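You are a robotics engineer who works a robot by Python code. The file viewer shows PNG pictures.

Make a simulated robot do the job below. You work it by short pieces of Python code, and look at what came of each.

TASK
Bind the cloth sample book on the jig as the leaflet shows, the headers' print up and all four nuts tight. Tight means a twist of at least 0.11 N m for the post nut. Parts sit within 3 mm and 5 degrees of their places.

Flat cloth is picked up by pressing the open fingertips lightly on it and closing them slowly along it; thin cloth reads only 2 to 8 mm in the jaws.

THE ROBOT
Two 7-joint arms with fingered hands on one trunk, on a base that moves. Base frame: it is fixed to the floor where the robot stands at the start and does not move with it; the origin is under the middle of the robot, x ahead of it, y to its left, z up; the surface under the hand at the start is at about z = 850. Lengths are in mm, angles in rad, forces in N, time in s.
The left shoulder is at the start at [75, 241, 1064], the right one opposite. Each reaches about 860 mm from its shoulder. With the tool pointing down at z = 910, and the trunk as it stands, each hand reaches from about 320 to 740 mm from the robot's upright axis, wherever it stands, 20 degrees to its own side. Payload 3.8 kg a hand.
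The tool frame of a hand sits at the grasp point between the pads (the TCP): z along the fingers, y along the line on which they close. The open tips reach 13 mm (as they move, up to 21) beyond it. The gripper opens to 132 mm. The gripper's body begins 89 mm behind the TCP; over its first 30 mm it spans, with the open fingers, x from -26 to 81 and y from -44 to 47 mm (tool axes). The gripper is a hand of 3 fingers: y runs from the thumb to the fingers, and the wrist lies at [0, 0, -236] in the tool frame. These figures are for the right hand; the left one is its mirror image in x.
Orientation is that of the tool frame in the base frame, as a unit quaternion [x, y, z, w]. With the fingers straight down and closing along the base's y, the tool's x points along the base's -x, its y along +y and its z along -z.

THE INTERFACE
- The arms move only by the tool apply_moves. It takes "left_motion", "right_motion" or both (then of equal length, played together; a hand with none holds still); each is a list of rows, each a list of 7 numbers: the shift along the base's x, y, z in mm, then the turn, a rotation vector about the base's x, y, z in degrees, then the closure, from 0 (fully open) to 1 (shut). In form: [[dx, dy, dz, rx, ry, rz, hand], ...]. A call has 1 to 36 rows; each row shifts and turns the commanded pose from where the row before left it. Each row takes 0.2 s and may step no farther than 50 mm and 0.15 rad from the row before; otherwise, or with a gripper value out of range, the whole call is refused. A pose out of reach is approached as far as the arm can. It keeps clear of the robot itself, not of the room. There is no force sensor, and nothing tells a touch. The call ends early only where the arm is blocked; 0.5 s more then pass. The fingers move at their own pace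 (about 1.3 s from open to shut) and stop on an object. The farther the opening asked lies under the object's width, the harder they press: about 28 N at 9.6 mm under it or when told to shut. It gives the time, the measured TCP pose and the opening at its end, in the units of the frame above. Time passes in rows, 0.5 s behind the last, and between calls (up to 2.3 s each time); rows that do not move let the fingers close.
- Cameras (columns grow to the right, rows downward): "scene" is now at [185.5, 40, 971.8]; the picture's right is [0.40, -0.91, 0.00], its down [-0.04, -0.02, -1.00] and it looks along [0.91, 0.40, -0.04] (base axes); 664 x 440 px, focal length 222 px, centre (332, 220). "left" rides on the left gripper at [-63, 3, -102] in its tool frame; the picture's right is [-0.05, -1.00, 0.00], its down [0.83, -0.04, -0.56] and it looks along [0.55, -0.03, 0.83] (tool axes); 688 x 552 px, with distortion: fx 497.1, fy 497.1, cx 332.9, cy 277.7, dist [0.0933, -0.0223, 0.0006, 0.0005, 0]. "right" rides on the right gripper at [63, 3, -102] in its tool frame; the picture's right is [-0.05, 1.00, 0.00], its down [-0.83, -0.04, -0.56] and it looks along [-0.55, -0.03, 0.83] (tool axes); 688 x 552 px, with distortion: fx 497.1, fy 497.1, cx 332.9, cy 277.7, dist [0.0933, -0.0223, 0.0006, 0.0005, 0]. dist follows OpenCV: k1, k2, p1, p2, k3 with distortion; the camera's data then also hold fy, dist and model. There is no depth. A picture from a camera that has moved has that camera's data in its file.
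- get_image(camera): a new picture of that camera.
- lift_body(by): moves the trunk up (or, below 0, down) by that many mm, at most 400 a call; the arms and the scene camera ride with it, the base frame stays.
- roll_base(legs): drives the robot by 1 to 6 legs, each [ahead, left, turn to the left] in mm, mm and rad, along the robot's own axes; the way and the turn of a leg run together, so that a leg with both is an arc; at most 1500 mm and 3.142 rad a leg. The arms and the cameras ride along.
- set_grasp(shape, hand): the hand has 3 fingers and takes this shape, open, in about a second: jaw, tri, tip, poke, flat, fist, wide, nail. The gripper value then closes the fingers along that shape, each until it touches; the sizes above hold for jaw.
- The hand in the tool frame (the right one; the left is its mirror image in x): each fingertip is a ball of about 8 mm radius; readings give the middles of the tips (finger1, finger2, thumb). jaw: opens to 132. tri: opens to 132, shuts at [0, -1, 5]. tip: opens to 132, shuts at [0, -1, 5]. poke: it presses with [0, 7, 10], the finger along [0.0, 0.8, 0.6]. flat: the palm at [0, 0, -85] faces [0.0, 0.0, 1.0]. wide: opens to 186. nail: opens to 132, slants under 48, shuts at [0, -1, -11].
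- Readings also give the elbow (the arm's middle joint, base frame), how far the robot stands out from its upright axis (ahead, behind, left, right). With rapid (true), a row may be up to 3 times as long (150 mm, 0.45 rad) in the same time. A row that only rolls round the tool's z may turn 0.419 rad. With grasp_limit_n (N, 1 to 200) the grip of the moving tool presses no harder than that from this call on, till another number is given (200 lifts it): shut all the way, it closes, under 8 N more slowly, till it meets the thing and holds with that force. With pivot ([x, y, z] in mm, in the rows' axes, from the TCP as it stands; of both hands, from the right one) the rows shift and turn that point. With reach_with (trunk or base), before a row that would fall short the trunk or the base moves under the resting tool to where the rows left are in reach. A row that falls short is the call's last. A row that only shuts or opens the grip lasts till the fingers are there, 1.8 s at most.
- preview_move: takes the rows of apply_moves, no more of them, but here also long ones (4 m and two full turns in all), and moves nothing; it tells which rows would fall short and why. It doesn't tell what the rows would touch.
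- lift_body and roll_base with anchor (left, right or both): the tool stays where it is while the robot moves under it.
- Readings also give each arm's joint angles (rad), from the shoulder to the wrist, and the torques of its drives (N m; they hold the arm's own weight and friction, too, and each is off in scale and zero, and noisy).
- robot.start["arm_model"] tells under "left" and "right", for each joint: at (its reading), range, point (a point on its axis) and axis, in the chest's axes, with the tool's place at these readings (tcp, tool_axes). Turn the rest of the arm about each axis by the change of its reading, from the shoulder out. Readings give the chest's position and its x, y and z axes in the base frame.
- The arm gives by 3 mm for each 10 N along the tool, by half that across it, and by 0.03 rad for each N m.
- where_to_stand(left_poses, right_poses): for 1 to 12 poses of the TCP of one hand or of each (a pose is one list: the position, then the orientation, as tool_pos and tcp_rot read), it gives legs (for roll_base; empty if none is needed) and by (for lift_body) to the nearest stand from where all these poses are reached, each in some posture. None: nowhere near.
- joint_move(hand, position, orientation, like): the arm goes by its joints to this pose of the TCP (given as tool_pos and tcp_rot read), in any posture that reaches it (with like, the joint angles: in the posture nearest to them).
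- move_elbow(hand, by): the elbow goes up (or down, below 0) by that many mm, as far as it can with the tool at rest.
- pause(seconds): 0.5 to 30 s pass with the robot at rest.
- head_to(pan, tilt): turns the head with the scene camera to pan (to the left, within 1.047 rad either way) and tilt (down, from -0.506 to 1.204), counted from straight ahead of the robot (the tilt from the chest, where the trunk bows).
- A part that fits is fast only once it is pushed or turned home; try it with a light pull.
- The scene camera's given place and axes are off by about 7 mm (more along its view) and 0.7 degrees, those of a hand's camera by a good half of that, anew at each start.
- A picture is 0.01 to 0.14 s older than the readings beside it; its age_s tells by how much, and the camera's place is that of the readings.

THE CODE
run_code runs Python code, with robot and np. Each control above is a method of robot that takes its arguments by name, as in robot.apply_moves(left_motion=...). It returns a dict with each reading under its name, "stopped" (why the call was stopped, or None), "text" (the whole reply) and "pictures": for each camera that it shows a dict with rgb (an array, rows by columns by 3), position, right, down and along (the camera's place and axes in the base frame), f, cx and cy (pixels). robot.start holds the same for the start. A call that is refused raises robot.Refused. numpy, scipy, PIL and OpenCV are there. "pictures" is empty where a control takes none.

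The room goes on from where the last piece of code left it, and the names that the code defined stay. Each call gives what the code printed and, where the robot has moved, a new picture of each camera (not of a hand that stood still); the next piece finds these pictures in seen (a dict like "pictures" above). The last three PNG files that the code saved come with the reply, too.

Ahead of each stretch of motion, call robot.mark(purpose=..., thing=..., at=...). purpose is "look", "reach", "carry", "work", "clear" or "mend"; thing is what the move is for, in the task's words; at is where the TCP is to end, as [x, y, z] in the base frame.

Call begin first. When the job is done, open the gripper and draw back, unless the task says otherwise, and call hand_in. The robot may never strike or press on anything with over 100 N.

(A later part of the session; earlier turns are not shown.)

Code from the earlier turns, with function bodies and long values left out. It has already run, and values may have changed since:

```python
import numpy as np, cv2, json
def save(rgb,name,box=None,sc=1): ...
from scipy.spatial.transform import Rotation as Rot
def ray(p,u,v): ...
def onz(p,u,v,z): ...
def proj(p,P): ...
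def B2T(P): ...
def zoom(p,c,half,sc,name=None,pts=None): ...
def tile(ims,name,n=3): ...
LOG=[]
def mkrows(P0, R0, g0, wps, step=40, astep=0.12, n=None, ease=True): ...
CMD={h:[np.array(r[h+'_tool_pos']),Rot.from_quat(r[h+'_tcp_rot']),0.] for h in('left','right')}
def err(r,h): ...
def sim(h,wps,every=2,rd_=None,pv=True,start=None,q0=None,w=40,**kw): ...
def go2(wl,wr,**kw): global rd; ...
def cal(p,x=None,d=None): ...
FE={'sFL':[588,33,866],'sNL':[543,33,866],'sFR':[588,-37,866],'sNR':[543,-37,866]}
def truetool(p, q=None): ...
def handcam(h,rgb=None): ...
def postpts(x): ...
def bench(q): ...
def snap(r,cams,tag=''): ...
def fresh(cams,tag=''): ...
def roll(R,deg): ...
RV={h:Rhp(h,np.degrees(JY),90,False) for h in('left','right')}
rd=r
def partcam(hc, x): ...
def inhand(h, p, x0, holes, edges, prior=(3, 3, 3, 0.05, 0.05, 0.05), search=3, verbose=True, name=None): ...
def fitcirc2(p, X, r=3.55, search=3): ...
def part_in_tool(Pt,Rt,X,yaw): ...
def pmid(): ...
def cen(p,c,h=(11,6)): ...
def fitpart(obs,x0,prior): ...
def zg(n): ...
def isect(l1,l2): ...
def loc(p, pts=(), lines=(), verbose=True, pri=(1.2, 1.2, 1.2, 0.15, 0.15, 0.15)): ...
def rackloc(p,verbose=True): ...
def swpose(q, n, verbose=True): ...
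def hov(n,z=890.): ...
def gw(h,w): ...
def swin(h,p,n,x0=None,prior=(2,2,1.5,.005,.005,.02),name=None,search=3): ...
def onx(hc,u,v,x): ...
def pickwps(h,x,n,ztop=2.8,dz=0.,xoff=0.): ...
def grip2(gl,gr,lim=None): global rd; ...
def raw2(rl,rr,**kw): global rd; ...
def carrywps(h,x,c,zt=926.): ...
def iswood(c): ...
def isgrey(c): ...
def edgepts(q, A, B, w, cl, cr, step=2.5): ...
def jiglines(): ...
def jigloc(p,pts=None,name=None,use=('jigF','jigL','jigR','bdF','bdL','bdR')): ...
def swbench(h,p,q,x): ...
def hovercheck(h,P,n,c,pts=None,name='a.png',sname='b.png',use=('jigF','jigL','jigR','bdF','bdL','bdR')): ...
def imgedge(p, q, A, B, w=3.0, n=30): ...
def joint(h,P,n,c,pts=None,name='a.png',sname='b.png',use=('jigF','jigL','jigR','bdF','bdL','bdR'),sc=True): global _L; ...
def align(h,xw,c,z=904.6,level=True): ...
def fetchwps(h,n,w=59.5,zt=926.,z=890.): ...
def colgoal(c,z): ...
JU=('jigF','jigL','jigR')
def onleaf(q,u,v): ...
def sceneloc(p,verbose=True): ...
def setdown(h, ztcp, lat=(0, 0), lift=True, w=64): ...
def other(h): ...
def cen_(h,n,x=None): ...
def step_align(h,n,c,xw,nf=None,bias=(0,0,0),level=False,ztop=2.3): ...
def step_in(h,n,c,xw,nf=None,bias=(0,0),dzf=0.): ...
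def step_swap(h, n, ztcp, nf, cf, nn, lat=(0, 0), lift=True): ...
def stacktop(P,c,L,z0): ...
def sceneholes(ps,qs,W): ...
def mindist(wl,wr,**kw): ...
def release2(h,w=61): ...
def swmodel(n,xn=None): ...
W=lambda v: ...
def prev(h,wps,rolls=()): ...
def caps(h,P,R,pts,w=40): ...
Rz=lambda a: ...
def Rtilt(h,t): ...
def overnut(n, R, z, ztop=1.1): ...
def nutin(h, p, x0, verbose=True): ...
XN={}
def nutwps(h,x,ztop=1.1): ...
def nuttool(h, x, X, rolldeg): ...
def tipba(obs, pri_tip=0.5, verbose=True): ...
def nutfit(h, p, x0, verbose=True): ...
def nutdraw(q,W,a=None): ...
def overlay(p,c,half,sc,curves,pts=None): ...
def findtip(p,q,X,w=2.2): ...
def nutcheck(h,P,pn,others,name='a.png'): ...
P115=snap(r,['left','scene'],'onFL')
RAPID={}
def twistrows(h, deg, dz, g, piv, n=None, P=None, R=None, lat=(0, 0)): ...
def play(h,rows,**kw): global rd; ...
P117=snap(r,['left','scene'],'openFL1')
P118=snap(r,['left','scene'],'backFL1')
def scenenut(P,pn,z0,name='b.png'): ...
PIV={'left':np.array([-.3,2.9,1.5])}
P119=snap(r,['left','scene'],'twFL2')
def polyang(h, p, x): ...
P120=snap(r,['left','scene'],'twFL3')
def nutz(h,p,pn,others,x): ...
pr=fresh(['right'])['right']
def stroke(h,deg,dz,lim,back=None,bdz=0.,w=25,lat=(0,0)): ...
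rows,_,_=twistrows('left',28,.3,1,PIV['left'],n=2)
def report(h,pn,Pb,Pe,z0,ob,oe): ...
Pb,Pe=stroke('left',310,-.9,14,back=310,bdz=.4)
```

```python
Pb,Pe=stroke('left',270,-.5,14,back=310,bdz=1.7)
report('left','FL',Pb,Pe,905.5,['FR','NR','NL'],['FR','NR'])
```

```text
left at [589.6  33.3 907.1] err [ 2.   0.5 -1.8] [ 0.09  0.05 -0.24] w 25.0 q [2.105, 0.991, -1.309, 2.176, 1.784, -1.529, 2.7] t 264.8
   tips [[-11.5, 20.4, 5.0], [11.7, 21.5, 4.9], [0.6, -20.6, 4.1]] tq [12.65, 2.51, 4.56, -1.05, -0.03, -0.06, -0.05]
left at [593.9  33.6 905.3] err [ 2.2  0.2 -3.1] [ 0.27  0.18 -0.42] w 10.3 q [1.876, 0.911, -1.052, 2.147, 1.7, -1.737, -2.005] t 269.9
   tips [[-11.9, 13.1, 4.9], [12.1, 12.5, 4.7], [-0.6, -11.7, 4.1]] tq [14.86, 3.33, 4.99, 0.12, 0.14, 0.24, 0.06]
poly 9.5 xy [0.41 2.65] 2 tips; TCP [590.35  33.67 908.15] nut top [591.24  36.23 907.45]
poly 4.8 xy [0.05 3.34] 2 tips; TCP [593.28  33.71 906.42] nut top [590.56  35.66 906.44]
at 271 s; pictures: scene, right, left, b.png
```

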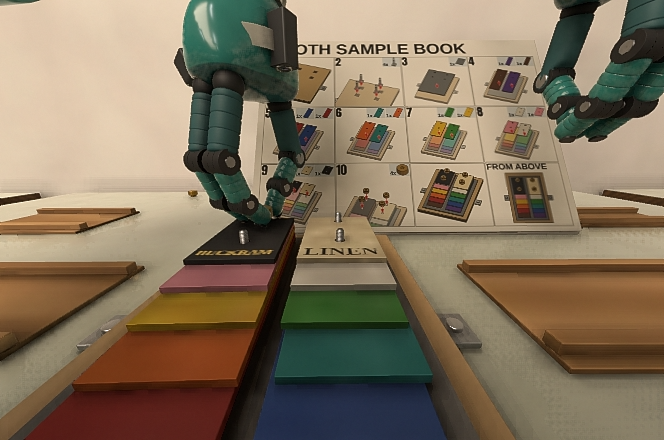

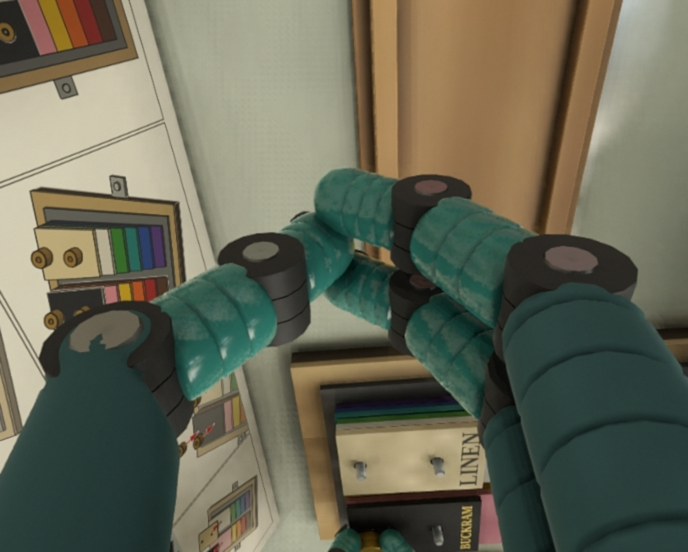

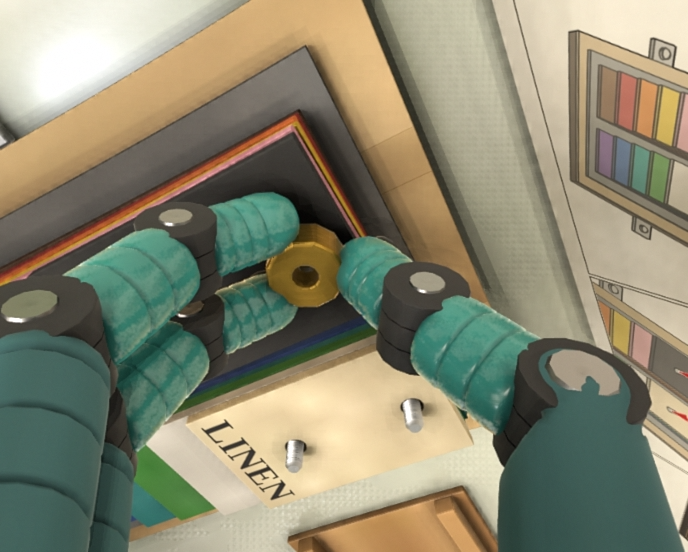

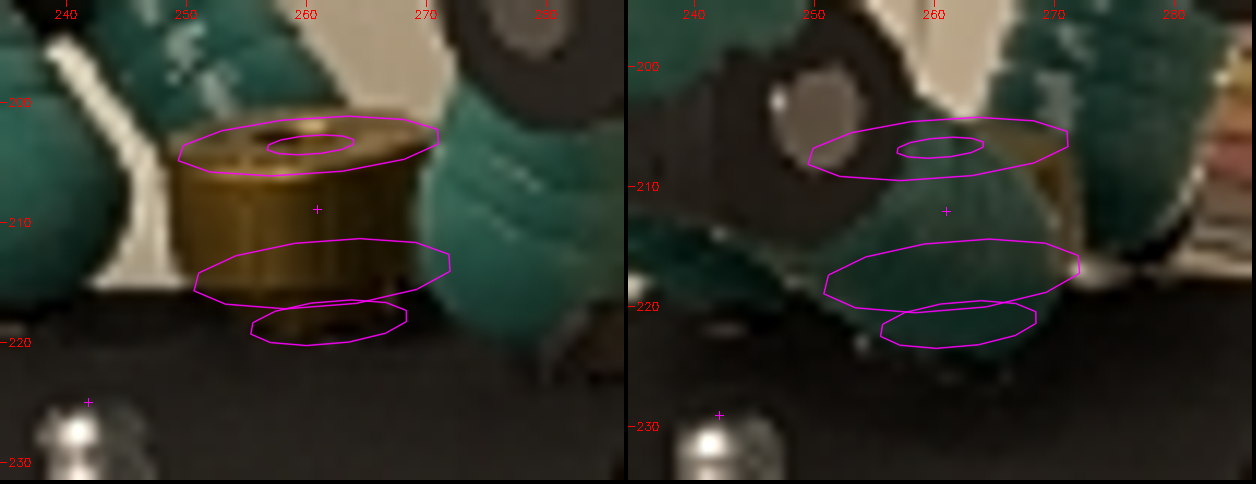

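```python
F=fresh(['scene','right','left'],'lost')
print(rd['right_grip_width'],rd['right_fingertips'])
save(F['scene']['rgb'],'a.png',None,1.8);save(F['right']['rgb'],'b.png',None,1.4)
L=[p for p in LOG if p['cam']=='scene'][-8:]
tile([zoom(p,(600,125),(60,45),3) for p in L],'c.png',4);print([p['tag'] for p in L],[ (p['rd']['clock'],p['rd']['right_grip_width'],p['rd']['right_fingertips'][2]) for p in L])
```

```text
0.0 [[11.9, 2.5, 5.0], [-11.7, 3.1, 5.5], [0.1, -4.0, 4.1]]
['twFL3', 'back', 'stroke', 'back', 'stroke', 'back', 'stroke', 'lost'] [(242.4, 12.3, [0.1, -12.0, 3.0]), (247.7, 12.3, [0.1, -12.0, 3.0]), (251.7, 12.6, [0.7, -13.1, 3.3]), (256.2, 11.9, [0.0, -11.7, 3.1]), (260.3, 11.9, [0.0, -11.7, 3.1]), (264.8, 0.0, [-1.2, -3.6, 2.9]), (269.9, 0.0, [0.1, -4.0, 4.1]), (269.9, 0.0, [0.1, -4.0, 4.1])]
at 274 s; pictures: a.png, b.png, c.png
```

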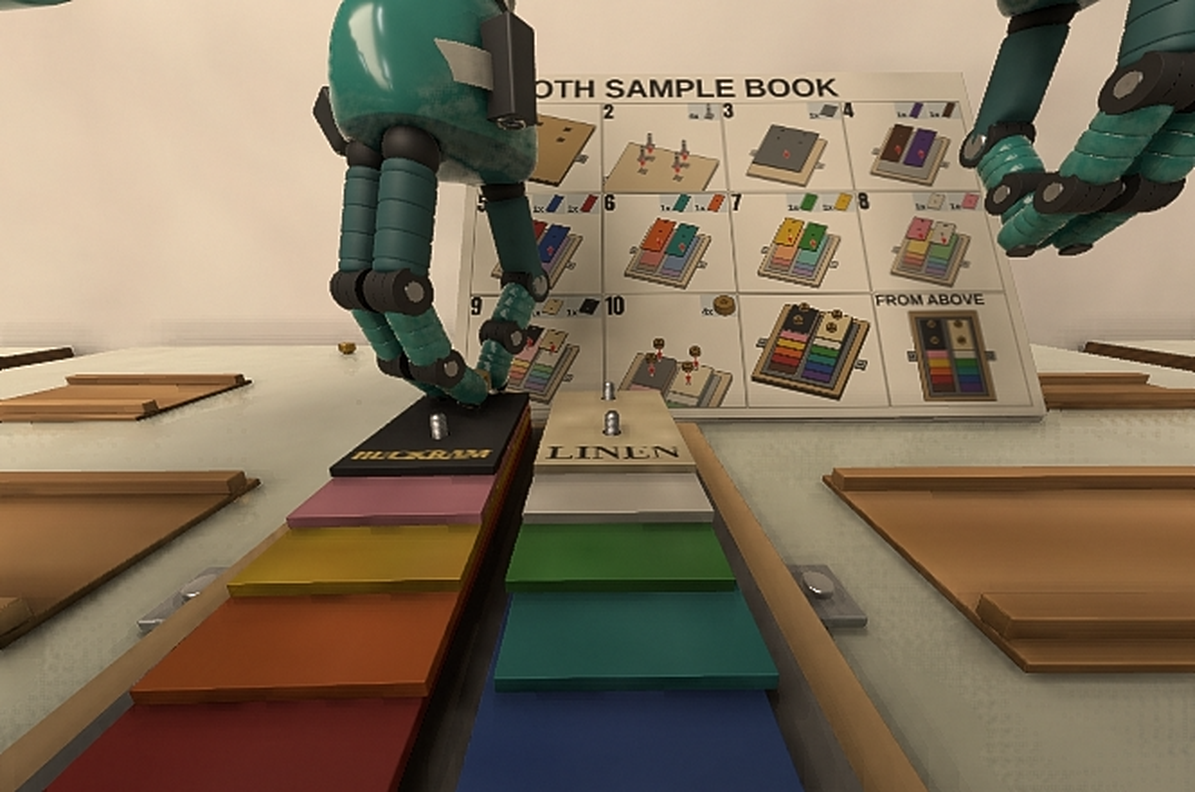

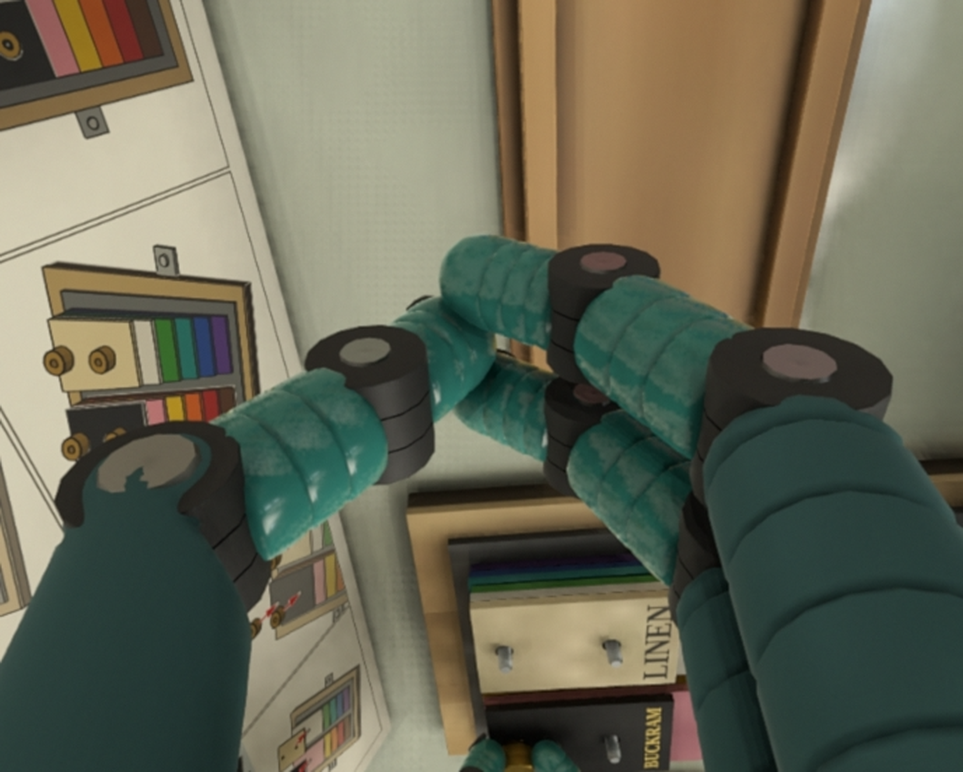

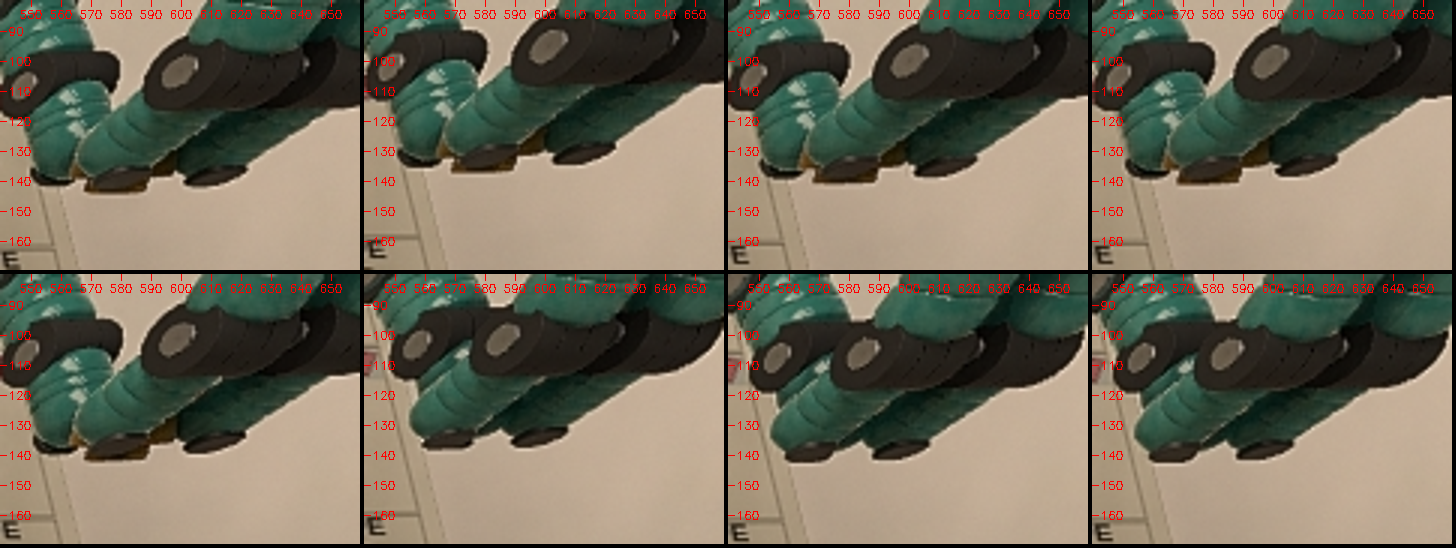

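```python
save(L[5]['rgb'],'a.png',None,1.8)
a=L[4]['rgb'];b=L[6]['rgb'];c=L[7]['rgb']
tile([cv2.resize(p['rgb'][180:440,400:664],None,fx=2,fy=2,interpolation=cv2.INTER_CUBIC) for p in L[4:8]],'b.png',2)
Ll=[p for p in LOG if p['cam']=='left'][-3:]
tile([p['rgb'] for p in Ll[:2]],'c.png',2)
```

```text
at 274 s; pictures: a.png, b.png, c.png
```

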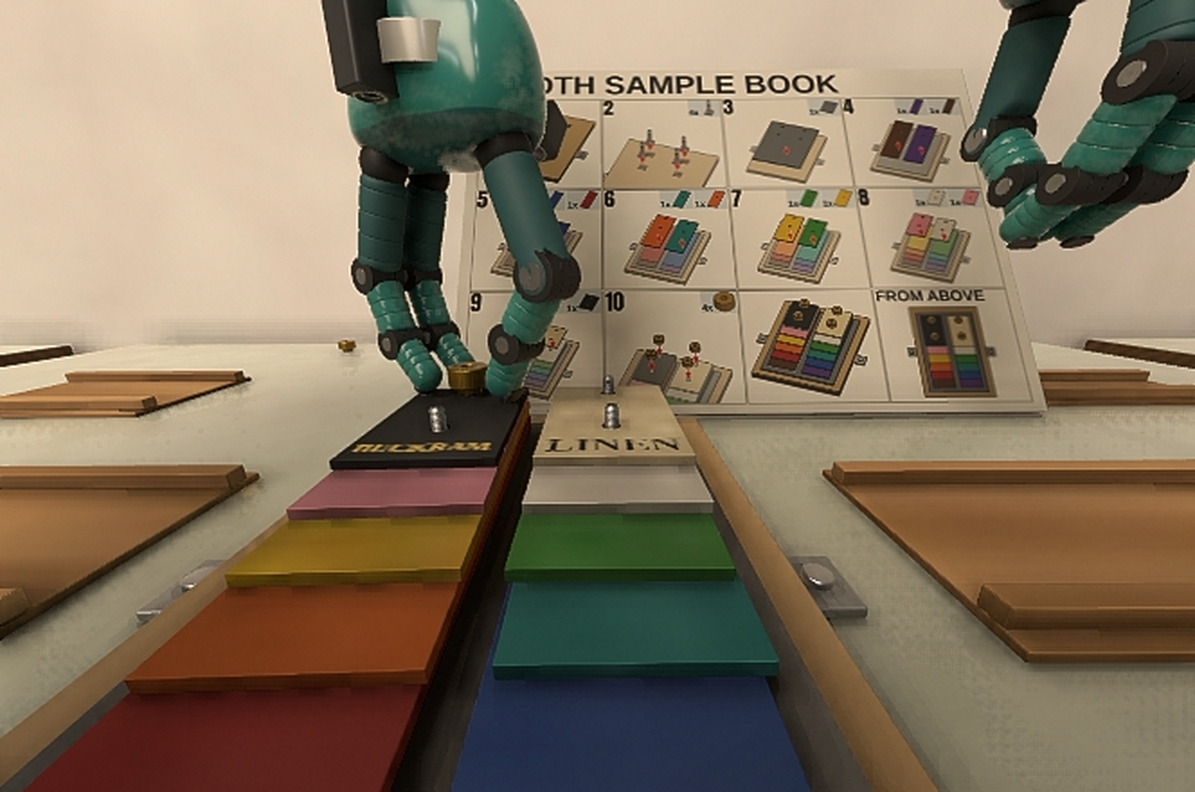

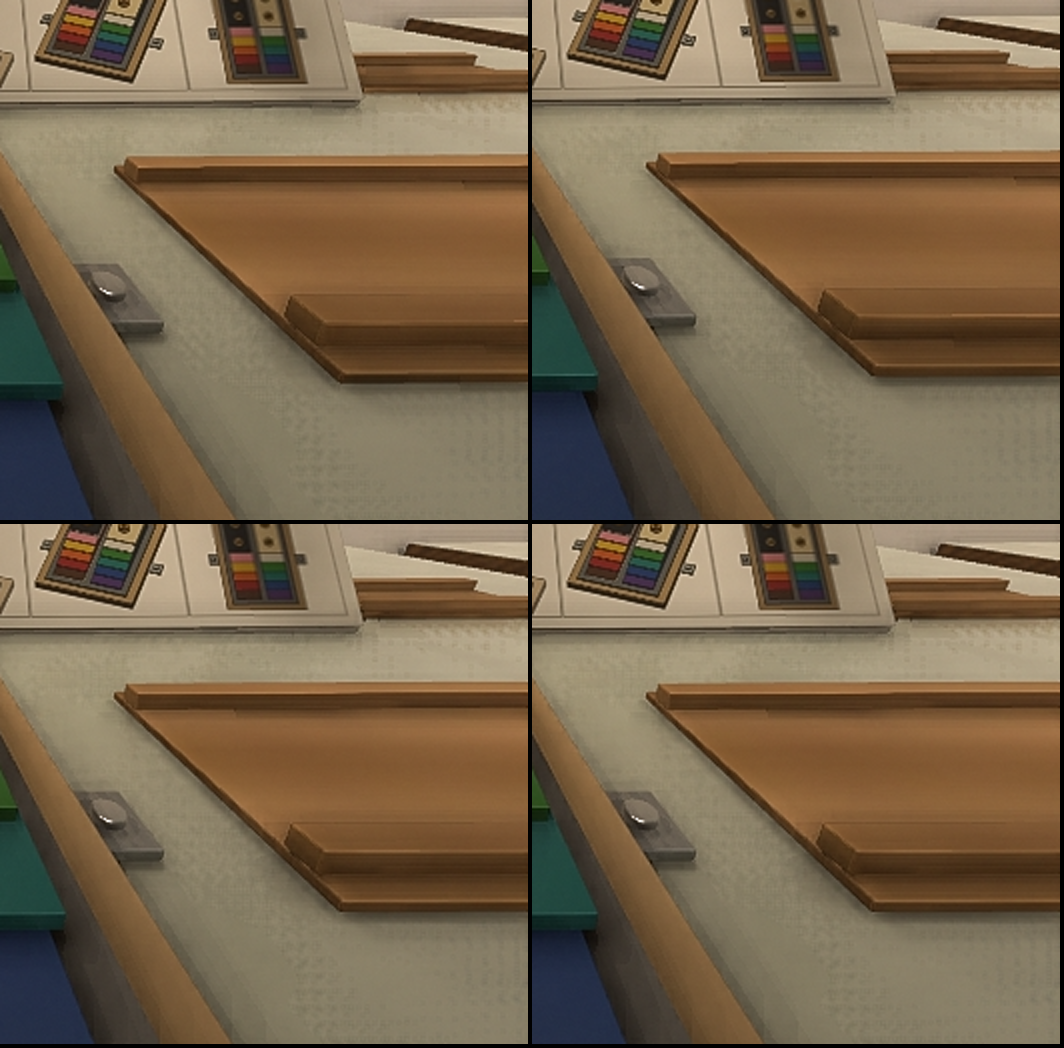

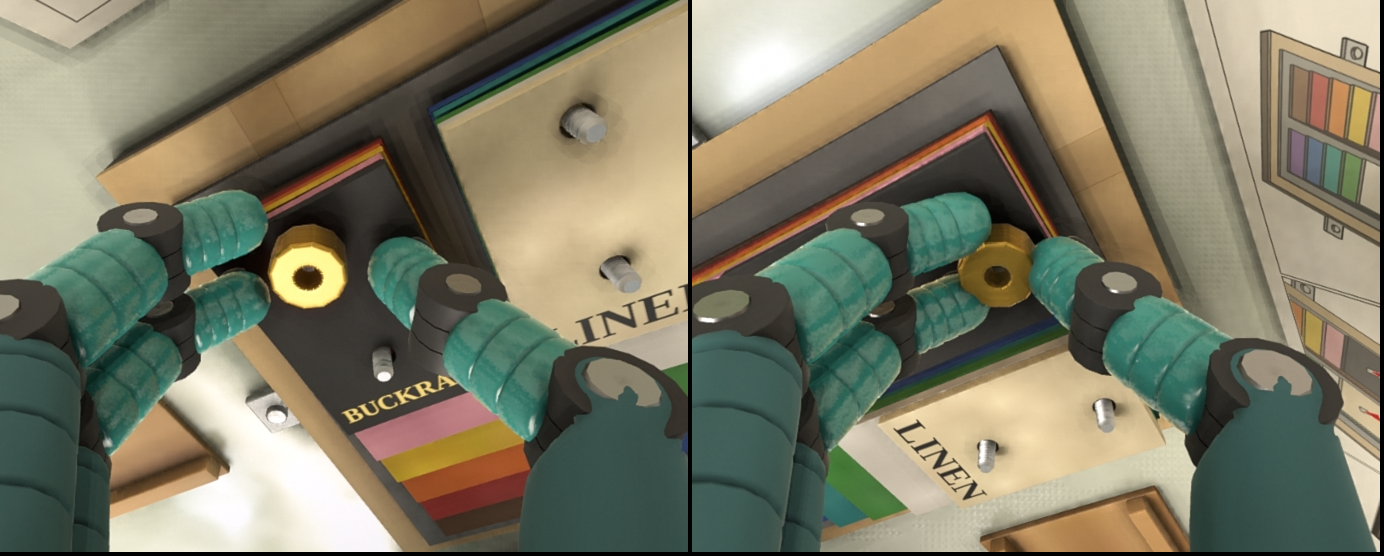

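```python
import inspect
P=fresh(['scene','right','left'],'lost2')
save(P['scene']['rgb'],'a.png',sc=2);save(P['right']['rgb'],'b.png',sc=1.5);save(P['left']['rgb'],'c.png',sc=1.5)
print([(i,l['cam'],l['tag'],l['rd']['clock']) for i,l in enumerate(LOG) if l['cam']=='right'][-10:])
```

```text
[(268, 'right', 'relblack', 210.0), (270, 'right', 'preNuts', 213.7), (273, 'right', 'standNuts', 216.8), (276, 'right', 'hovNut1', 218.7), (279, 'right', 'atNut1', 219.9), (282, 'right', 'liftNut1', 222.2), (285, 'right', 'hoverNutFL', 227.2), (301, 'right', '', 242.4), (315, 'right', 'lost', 269.9), (318, 'right', 'lost2', 269.9)]
at 277 s; pictures: a.png, b.png, c.png
```

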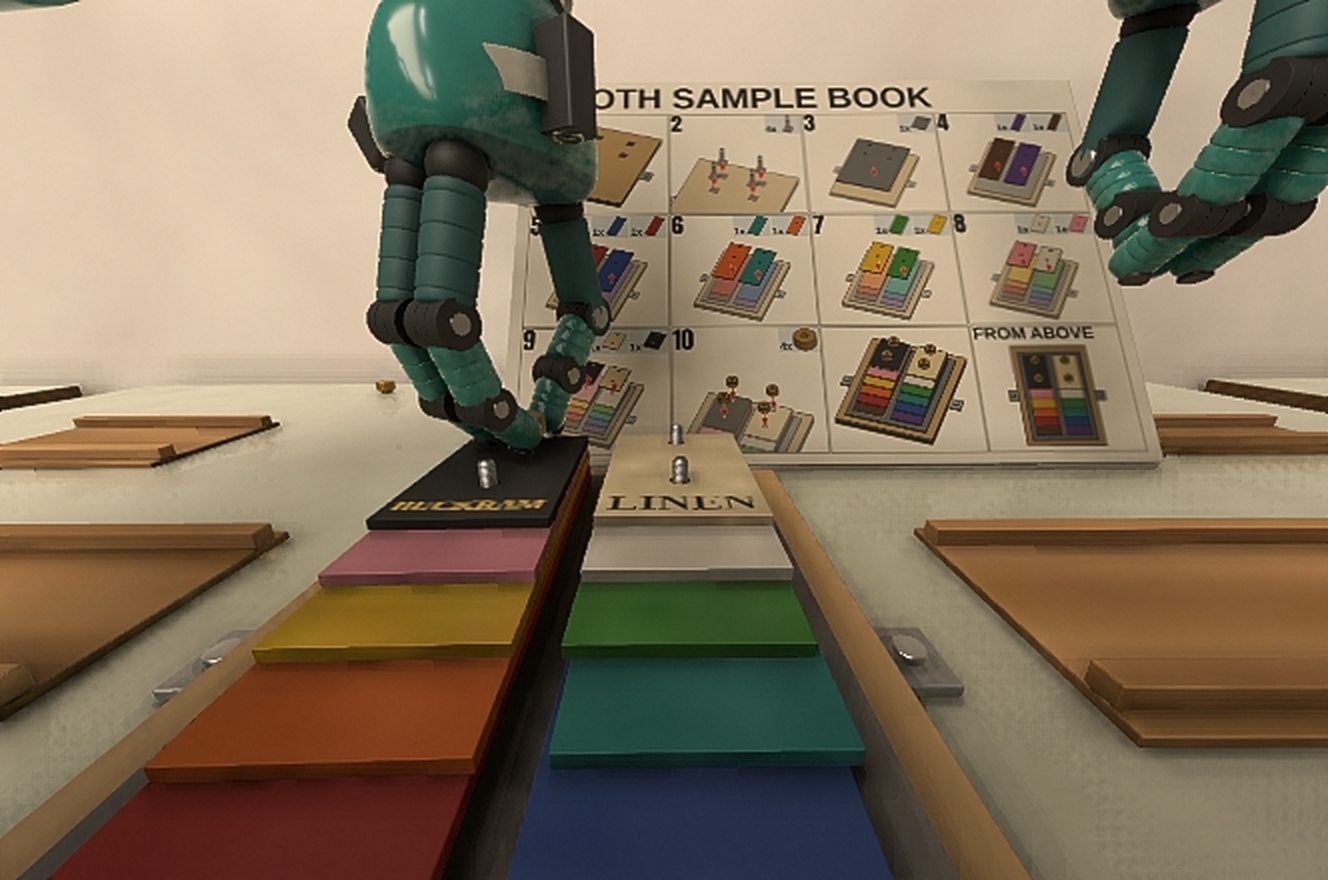

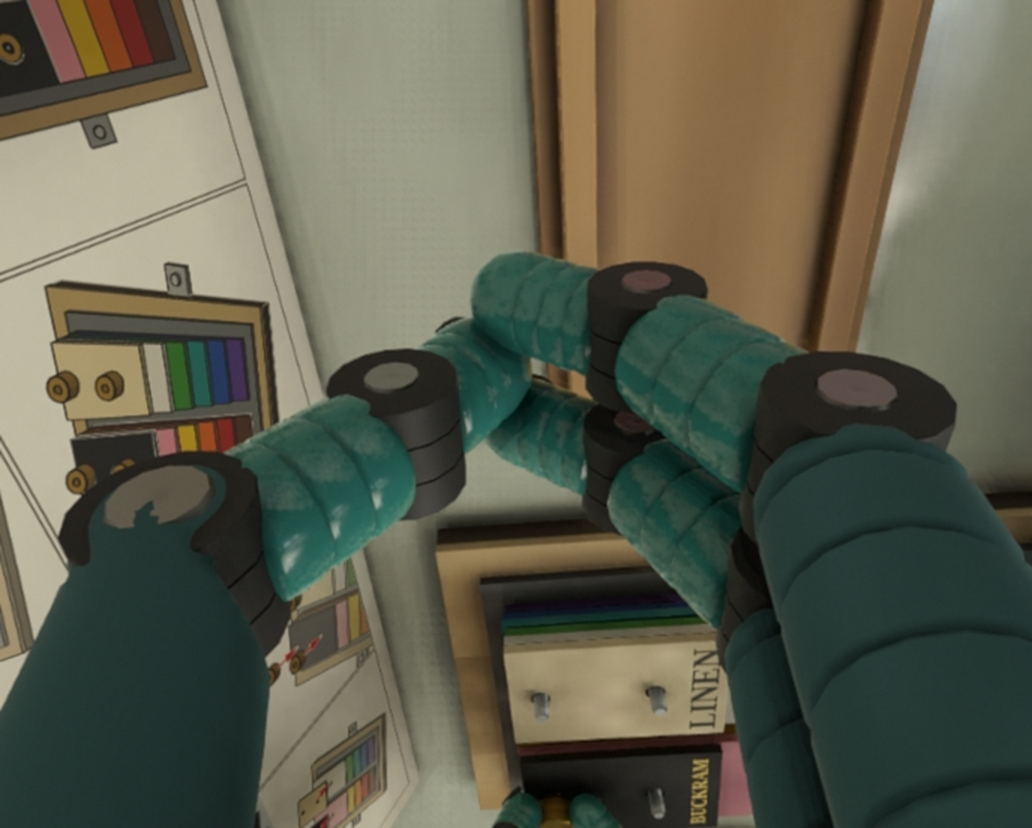

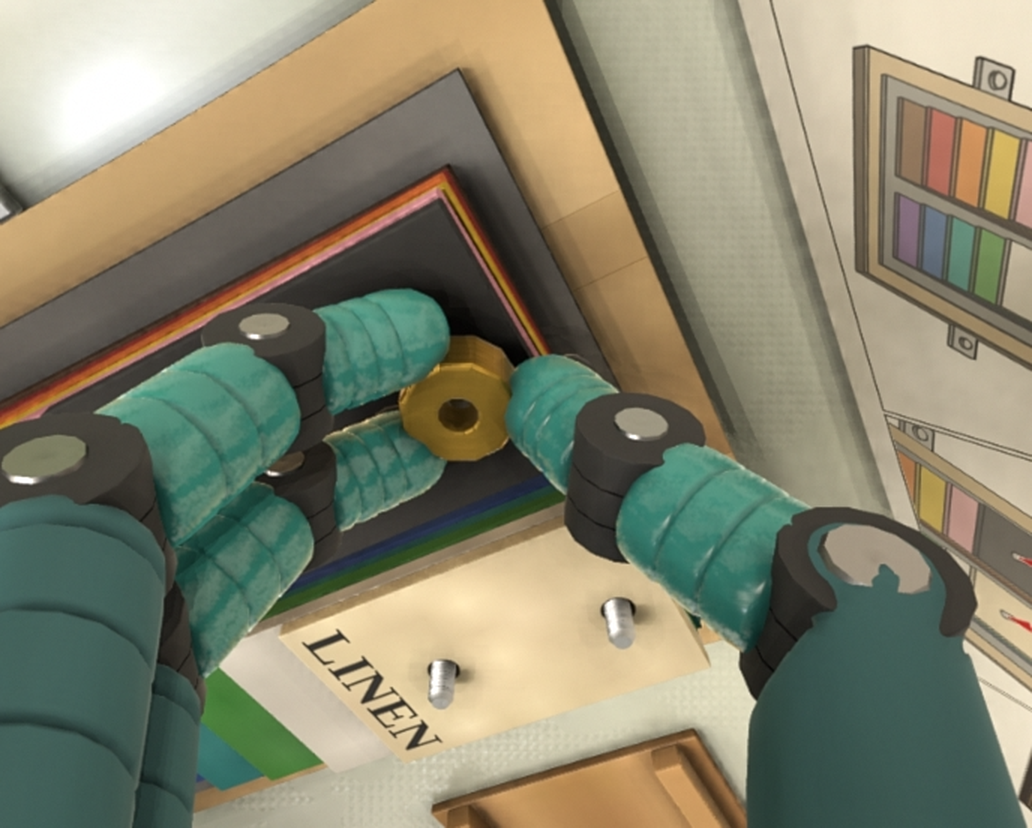

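```python
robot.mark(purpose='look',thing='the dropped post nut',at=[float(v) for v in rd['right_tool_pos']])
rd=robot.head_to(pan=-1.0,tilt=0.3)
P=fresh(['scene'],'search');save(P['scene']['rgb'],'a.png',sc=2)
print(rd['clock'],rd['left_joint torques'],rd['left_fingertips'],bench(cal(P['scene']))['position'])
```

```text
279.1 [14.2, 2.82, 5.1, 0.02, 0.33, 0.19, -0.01] [[-11.9, 13.1, 4.9], [12.1, 12.5, 4.7], [-0.6, -11.7, 4.1]] [372.02549119 -95.96366126 955.18928779]
at 280 s; pictures: scene, a.png
```

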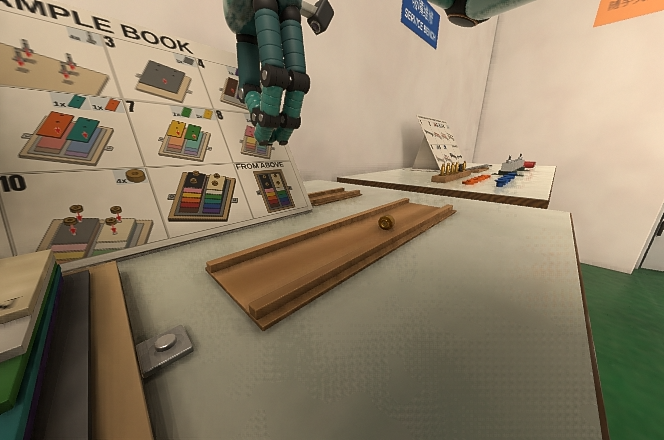

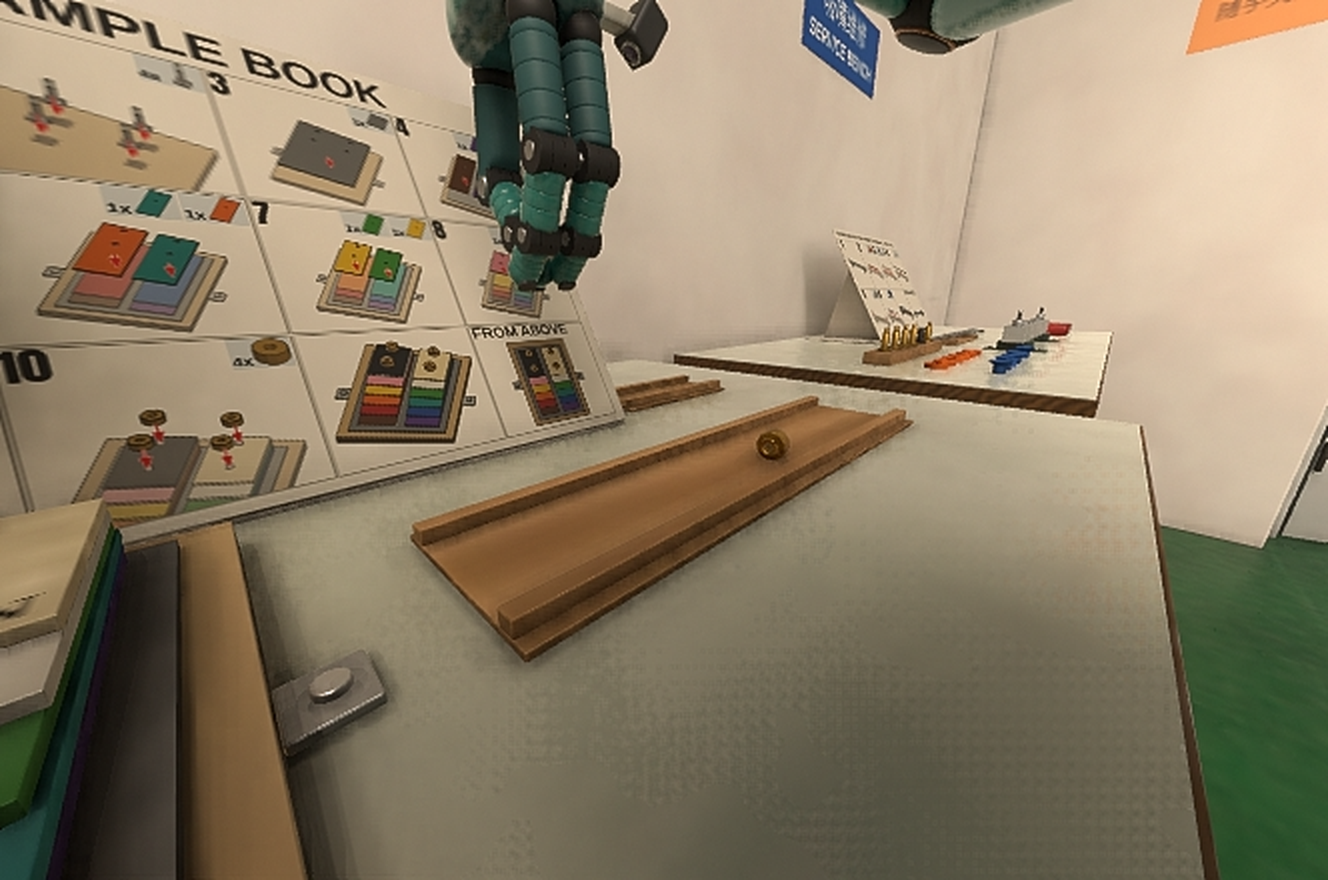

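```python
ps=P['scene'];qs=bench(cal(ps))
zoom(ps,(386,222),(24,18),20,'a.png')
P2=fresh(['scene'],'search');zoom(P2['scene'],(386,222),(24,18),20,'b.png')
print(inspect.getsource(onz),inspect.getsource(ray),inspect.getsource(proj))
d=ray(qs,386,222);o=qs['position']
for z in(858,860,862,864): print(z,o+d*(z-o[2])/d[2])
for uv in[(262,330),(206,270),(456,211),(409,201)]:
    d=ray(qs,*uv);print(uv,o+d*(851-o[2])/d[2])
```

```text
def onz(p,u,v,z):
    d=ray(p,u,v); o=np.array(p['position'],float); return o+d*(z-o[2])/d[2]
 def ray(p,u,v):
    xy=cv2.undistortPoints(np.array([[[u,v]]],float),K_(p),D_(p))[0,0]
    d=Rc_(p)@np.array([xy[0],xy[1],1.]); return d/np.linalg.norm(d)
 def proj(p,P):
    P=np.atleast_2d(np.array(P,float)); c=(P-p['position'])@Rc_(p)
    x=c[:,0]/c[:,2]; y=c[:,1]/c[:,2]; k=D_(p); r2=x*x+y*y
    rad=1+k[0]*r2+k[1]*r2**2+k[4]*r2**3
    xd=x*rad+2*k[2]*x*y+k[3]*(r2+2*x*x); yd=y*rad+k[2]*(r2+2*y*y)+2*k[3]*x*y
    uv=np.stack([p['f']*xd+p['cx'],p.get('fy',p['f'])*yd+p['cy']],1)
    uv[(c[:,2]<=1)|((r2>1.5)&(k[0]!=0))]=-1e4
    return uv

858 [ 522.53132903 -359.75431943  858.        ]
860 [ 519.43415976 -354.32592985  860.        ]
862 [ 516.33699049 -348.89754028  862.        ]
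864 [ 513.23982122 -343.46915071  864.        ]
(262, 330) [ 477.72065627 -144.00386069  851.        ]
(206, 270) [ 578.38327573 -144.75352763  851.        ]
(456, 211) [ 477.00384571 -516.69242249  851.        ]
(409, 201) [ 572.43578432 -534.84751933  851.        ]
at 282 s; pictures: a.png, b.png
```

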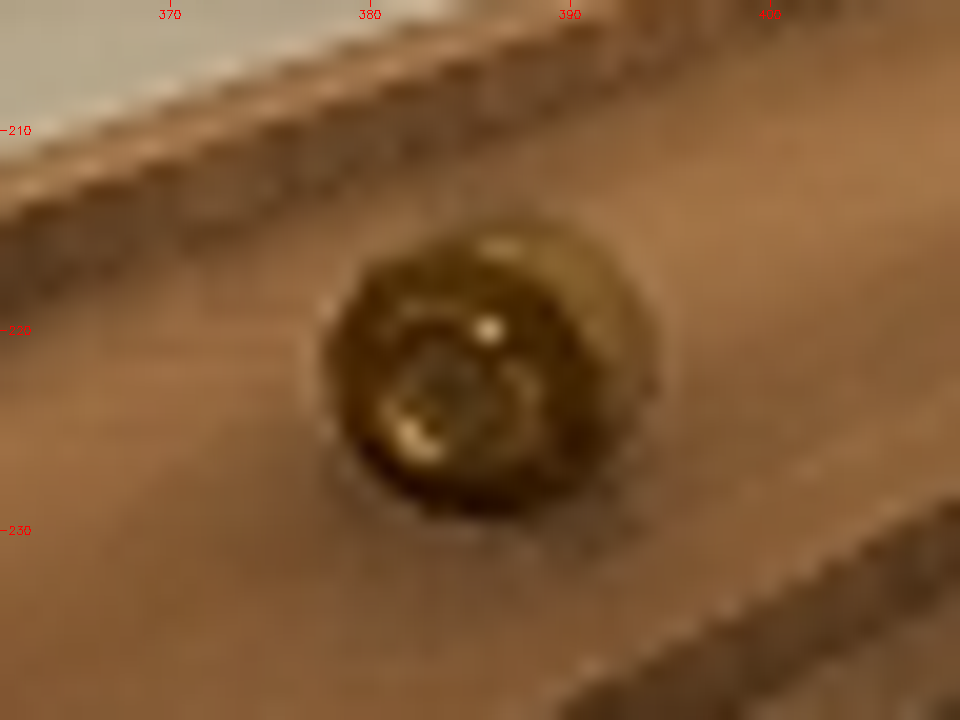

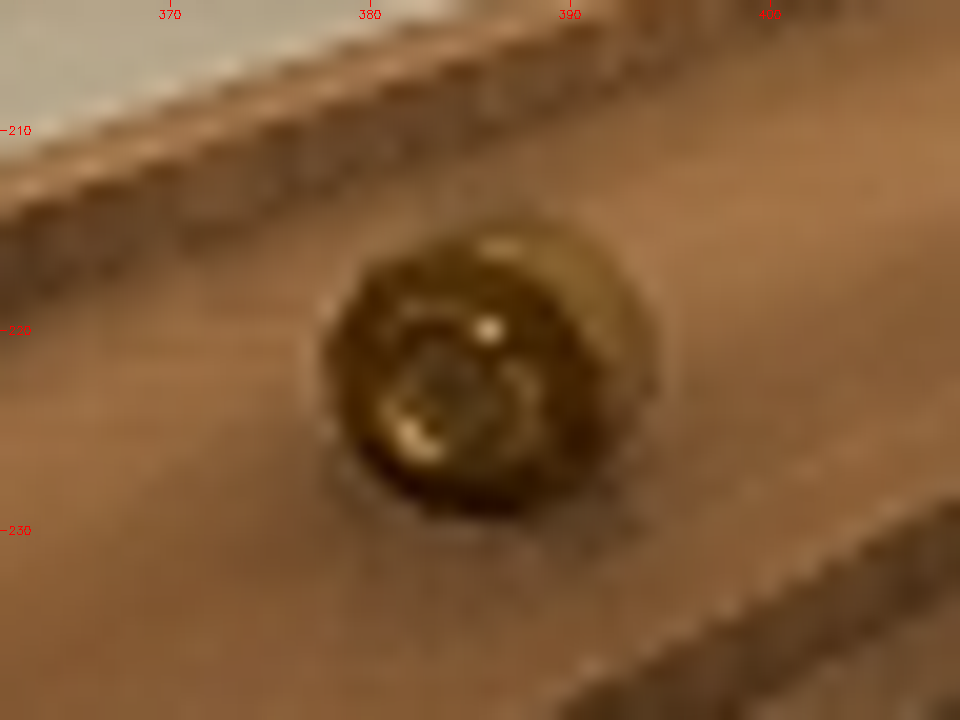

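```python
for l in LOG[283:]:
    if l['cam']=='left':
        r=l['rd'];x=XN['left']
        try: pa=polyang('left',l,nutfit('left',l,x,False))
        except Exception as e: pa=None
        print(l['id'],l['tag'],r['clock'],r['left_fingertips'],r['left_joint angles'][6],r['left_joint torques'][4:],pa)
print(CMD['left'][0],B2T(CMD['left'][0]),B2T(CMD['right'][0]),RAPID)
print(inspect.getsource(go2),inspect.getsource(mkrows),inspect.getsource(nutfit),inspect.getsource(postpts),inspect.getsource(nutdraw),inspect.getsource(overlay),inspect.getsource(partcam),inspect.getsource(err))
```

```text
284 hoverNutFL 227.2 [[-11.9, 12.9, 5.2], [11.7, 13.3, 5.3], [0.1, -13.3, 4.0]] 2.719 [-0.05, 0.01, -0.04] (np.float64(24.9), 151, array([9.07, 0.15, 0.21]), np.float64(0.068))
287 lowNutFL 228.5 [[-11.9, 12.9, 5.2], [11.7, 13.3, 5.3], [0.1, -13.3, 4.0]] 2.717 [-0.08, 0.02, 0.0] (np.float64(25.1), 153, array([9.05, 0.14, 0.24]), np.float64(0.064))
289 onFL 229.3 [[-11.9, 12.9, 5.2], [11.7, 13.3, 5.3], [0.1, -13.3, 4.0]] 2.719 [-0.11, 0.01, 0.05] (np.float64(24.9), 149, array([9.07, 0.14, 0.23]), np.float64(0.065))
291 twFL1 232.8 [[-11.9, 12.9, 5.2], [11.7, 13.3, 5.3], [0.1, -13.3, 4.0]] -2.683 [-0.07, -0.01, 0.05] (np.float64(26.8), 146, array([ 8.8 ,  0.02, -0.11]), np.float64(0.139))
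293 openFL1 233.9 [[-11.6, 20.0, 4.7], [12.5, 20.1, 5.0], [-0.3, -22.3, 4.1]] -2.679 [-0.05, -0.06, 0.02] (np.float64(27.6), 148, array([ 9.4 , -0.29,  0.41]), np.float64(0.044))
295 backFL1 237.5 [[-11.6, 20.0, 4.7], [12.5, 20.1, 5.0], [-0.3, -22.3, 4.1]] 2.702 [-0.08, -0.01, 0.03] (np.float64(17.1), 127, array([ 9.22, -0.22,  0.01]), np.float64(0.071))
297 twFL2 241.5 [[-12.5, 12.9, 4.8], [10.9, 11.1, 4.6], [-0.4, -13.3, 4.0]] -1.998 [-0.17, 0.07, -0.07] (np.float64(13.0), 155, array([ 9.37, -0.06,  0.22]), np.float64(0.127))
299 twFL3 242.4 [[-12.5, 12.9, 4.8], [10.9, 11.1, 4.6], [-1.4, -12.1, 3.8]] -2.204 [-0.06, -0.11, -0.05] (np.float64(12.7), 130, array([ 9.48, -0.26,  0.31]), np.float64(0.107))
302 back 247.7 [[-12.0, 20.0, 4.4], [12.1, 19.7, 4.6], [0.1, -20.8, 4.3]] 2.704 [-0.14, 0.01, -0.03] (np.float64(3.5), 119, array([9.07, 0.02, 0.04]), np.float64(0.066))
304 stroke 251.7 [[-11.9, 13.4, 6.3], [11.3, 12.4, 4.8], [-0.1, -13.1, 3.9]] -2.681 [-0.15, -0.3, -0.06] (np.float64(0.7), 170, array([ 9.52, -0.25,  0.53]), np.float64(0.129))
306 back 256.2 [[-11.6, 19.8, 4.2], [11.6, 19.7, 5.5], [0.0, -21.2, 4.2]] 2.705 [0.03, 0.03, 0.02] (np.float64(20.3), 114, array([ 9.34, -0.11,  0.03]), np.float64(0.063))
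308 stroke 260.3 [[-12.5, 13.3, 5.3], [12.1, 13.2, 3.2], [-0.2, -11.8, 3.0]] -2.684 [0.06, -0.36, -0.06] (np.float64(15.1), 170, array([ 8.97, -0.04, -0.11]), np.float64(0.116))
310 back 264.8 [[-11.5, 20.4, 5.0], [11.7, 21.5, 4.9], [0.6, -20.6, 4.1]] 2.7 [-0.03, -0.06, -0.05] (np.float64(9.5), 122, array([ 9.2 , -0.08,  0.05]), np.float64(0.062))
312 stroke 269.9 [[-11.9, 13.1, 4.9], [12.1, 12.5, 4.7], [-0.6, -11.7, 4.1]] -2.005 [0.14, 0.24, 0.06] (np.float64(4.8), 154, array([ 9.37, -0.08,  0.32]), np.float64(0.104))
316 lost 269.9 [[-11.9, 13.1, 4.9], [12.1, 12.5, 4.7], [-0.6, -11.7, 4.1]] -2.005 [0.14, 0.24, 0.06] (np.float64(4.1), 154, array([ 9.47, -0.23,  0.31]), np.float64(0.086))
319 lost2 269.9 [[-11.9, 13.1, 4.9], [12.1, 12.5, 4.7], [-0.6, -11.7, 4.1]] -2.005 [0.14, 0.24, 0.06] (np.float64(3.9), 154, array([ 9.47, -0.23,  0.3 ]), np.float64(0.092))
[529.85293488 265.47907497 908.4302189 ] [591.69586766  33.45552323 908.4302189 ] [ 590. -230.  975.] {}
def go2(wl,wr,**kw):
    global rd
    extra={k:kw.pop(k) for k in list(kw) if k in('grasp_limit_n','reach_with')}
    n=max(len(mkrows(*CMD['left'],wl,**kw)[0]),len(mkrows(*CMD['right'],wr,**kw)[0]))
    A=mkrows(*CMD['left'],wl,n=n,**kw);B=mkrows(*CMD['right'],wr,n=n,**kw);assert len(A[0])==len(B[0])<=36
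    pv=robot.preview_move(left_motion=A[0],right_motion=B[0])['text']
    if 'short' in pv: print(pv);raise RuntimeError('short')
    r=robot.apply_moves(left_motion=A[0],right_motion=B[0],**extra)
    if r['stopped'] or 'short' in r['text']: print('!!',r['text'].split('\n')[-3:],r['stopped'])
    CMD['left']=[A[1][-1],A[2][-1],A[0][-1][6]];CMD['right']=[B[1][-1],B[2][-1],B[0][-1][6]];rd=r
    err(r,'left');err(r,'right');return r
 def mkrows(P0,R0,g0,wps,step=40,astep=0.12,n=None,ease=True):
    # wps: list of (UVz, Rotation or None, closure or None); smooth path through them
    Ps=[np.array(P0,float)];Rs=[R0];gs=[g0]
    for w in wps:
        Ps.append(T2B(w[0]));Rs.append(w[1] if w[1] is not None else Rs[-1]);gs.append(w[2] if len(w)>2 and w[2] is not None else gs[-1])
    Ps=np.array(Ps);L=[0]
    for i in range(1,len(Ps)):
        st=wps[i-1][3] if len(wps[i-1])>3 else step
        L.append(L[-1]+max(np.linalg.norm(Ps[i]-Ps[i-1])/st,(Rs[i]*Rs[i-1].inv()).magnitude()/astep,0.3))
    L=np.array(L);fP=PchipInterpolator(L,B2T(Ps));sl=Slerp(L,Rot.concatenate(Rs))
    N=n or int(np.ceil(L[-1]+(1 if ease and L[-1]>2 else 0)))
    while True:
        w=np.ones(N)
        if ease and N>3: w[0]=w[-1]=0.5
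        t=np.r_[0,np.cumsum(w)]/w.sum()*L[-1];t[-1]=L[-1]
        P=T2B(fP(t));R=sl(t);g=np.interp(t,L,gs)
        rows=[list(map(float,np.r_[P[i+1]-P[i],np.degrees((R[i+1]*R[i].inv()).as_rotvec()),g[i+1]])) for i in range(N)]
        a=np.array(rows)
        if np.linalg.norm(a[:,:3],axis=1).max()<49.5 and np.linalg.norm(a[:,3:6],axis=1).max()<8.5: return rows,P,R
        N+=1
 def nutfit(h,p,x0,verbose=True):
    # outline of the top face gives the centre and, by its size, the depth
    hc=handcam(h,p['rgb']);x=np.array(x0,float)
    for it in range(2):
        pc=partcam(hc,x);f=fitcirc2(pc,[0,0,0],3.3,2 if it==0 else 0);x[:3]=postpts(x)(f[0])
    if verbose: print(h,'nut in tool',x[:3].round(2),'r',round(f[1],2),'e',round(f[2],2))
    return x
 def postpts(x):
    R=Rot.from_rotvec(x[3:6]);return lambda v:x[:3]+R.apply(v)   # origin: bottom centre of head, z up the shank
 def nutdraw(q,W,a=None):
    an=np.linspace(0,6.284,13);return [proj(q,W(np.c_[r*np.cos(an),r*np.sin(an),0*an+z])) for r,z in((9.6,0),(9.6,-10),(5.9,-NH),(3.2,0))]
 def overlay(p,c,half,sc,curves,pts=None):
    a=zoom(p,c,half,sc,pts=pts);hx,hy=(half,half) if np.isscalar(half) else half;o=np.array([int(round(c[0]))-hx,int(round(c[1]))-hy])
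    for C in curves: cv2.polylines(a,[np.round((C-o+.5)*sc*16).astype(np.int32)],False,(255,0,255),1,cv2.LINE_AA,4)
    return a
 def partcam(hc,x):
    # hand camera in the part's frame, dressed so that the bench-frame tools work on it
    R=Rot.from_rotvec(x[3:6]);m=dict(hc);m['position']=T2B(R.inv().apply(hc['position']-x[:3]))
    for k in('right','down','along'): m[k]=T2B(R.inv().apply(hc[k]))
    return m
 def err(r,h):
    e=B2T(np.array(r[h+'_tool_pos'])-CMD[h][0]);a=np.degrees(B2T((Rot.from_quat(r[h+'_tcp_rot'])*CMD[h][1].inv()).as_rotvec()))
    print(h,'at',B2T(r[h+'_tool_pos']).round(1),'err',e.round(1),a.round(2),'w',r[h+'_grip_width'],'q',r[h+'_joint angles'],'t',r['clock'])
at 282 s; pictures: none, as the robot has not moved
```

```python
def play2(L,R,**kw):
    global rd
    n=max(len(L),len(R));L=L+[[0,0,0,0,0,0,L[-1][6]]]*(n-len(L));R=R+[[0,0,0,0,0,0,R[-1][6]]]*(n-len(R))
    r=robot.apply_moves(left_motion=L,right_motion=R,**kw)
    if r['stopped'] or 'short' in r['text']: print('!!',r['text'].split('\n')[-3:],r['stopped'])
    for h,rows in(('left',L),('right',R)):
        for w in rows: CMD[h]=[CMD[h][0]+w[:3],Rot.from_rotvec(np.radians(w[3:6]))*CMD[h][1],w[6]]
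        err(r,h);print('   tips',r[h+'_fingertips'],'tq',r[h+'_joint torques'][4:])
    rd=r;return r
print(B2T(RV['right'].apply([0,1,0])),B2T(RV['right'].apply([1,0,0])))
Rl=roll(RV['right'],-7)
wr=[((545,-320,945),roll(RV['right'],-35),gw('right',46)),((517,-343,900),Rl,gw('right',46),25)]
rowsR,_,_,_=sim('right',wr,3)
rowsL,Pe,Re=twistrows('left',36,-0.1,1,PIV['left'],n=4)
print(robot.preview_move(left_motion=rowsL+[[0,0,0,0,0,0,1]]*(len(rowsR)-4),right_motion=rowsR)['text'])
```

```text
[ 4.36330928e-03  9.99990481e-01 -1.54074396e-33] [-9.99990481e-01  4.36330928e-03 -6.12323400e-17]
0 [ 590. -230.  975.] [ 2.05  1.42 -1.13  2.24  1.96 -1.67 -1.78] 0.0 0.0 elb [ 492. -509. 1171.] wr [ 590. -230. 1211.] [(86, 'tip-leaf'), (90, 'fing-leaf')]
3 [ 577. -265.  971.] [ 2.04  1.56 -1.14  2.3   1.98 -1.64 -1.57] 0.0 0.0 elb [ 453. -536. 1174.] wr [ 577. -266. 1207.] [(96, 'tip-leaf'), (101, 'fing-leaf')]
6 [ 559. -300.  958.] [ 2.    1.72 -1.16  2.37  1.97 -1.6  -1.32] 0.0 0.0 elb [ 409. -557. 1175.] wr [ 559. -300. 1195.] [(108, 'tip-leaf'), (115, 'fing-leaf')]
9 [ 541. -325.  940.] [ 1.96  1.84 -1.2   2.44  1.95 -1.54 -1.05] 0.0 0.0 elb [ 370. -570. 1175.] wr [ 541. -325. 1177.] [(117, 'fing-table'), (117, 'fing-table')]
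12 [ 521. -341.  907.] [ 1.62  1.95 -0.99  2.51  1.88 -1.43 -0.74] 0.2 0.1 elb [ 338. -576. 1177.] wr [ 521. -341. 1143.] [(84, 'fing-table'), (84, 'fing-table')]
13 [ 517. -343.  900.] [ 1.26  1.97 -0.66  2.51  1.89 -1.38 -0.7 ] 0.2 0.1 elb [ 333. -574. 1183.] wr [ 517. -343. 1136.] [(77, 'fing-table'), (77, 'fing-table')]
every row is in reach
right fingertips at the last pose, as now bent (base frame): [[600.0, -113.0, 895.0], [620.0, -101.0, 895.0], [614.0, -113.0, 896.0]]
every row is in reach
left fingertips at the last pose, as now bent (base frame): [[529.0, 282.0, 903.0], [512.0, 265.0, 903.0], [540.0, 256.0, 903.0]]
right fingertips at the last pose, as now bent (base frame): [[600.0, -113.0, 895.0], [620.0, -101.0, 895.0], [614.0, -113.0, 896.0]]
at 284 s; pictures: scene
```

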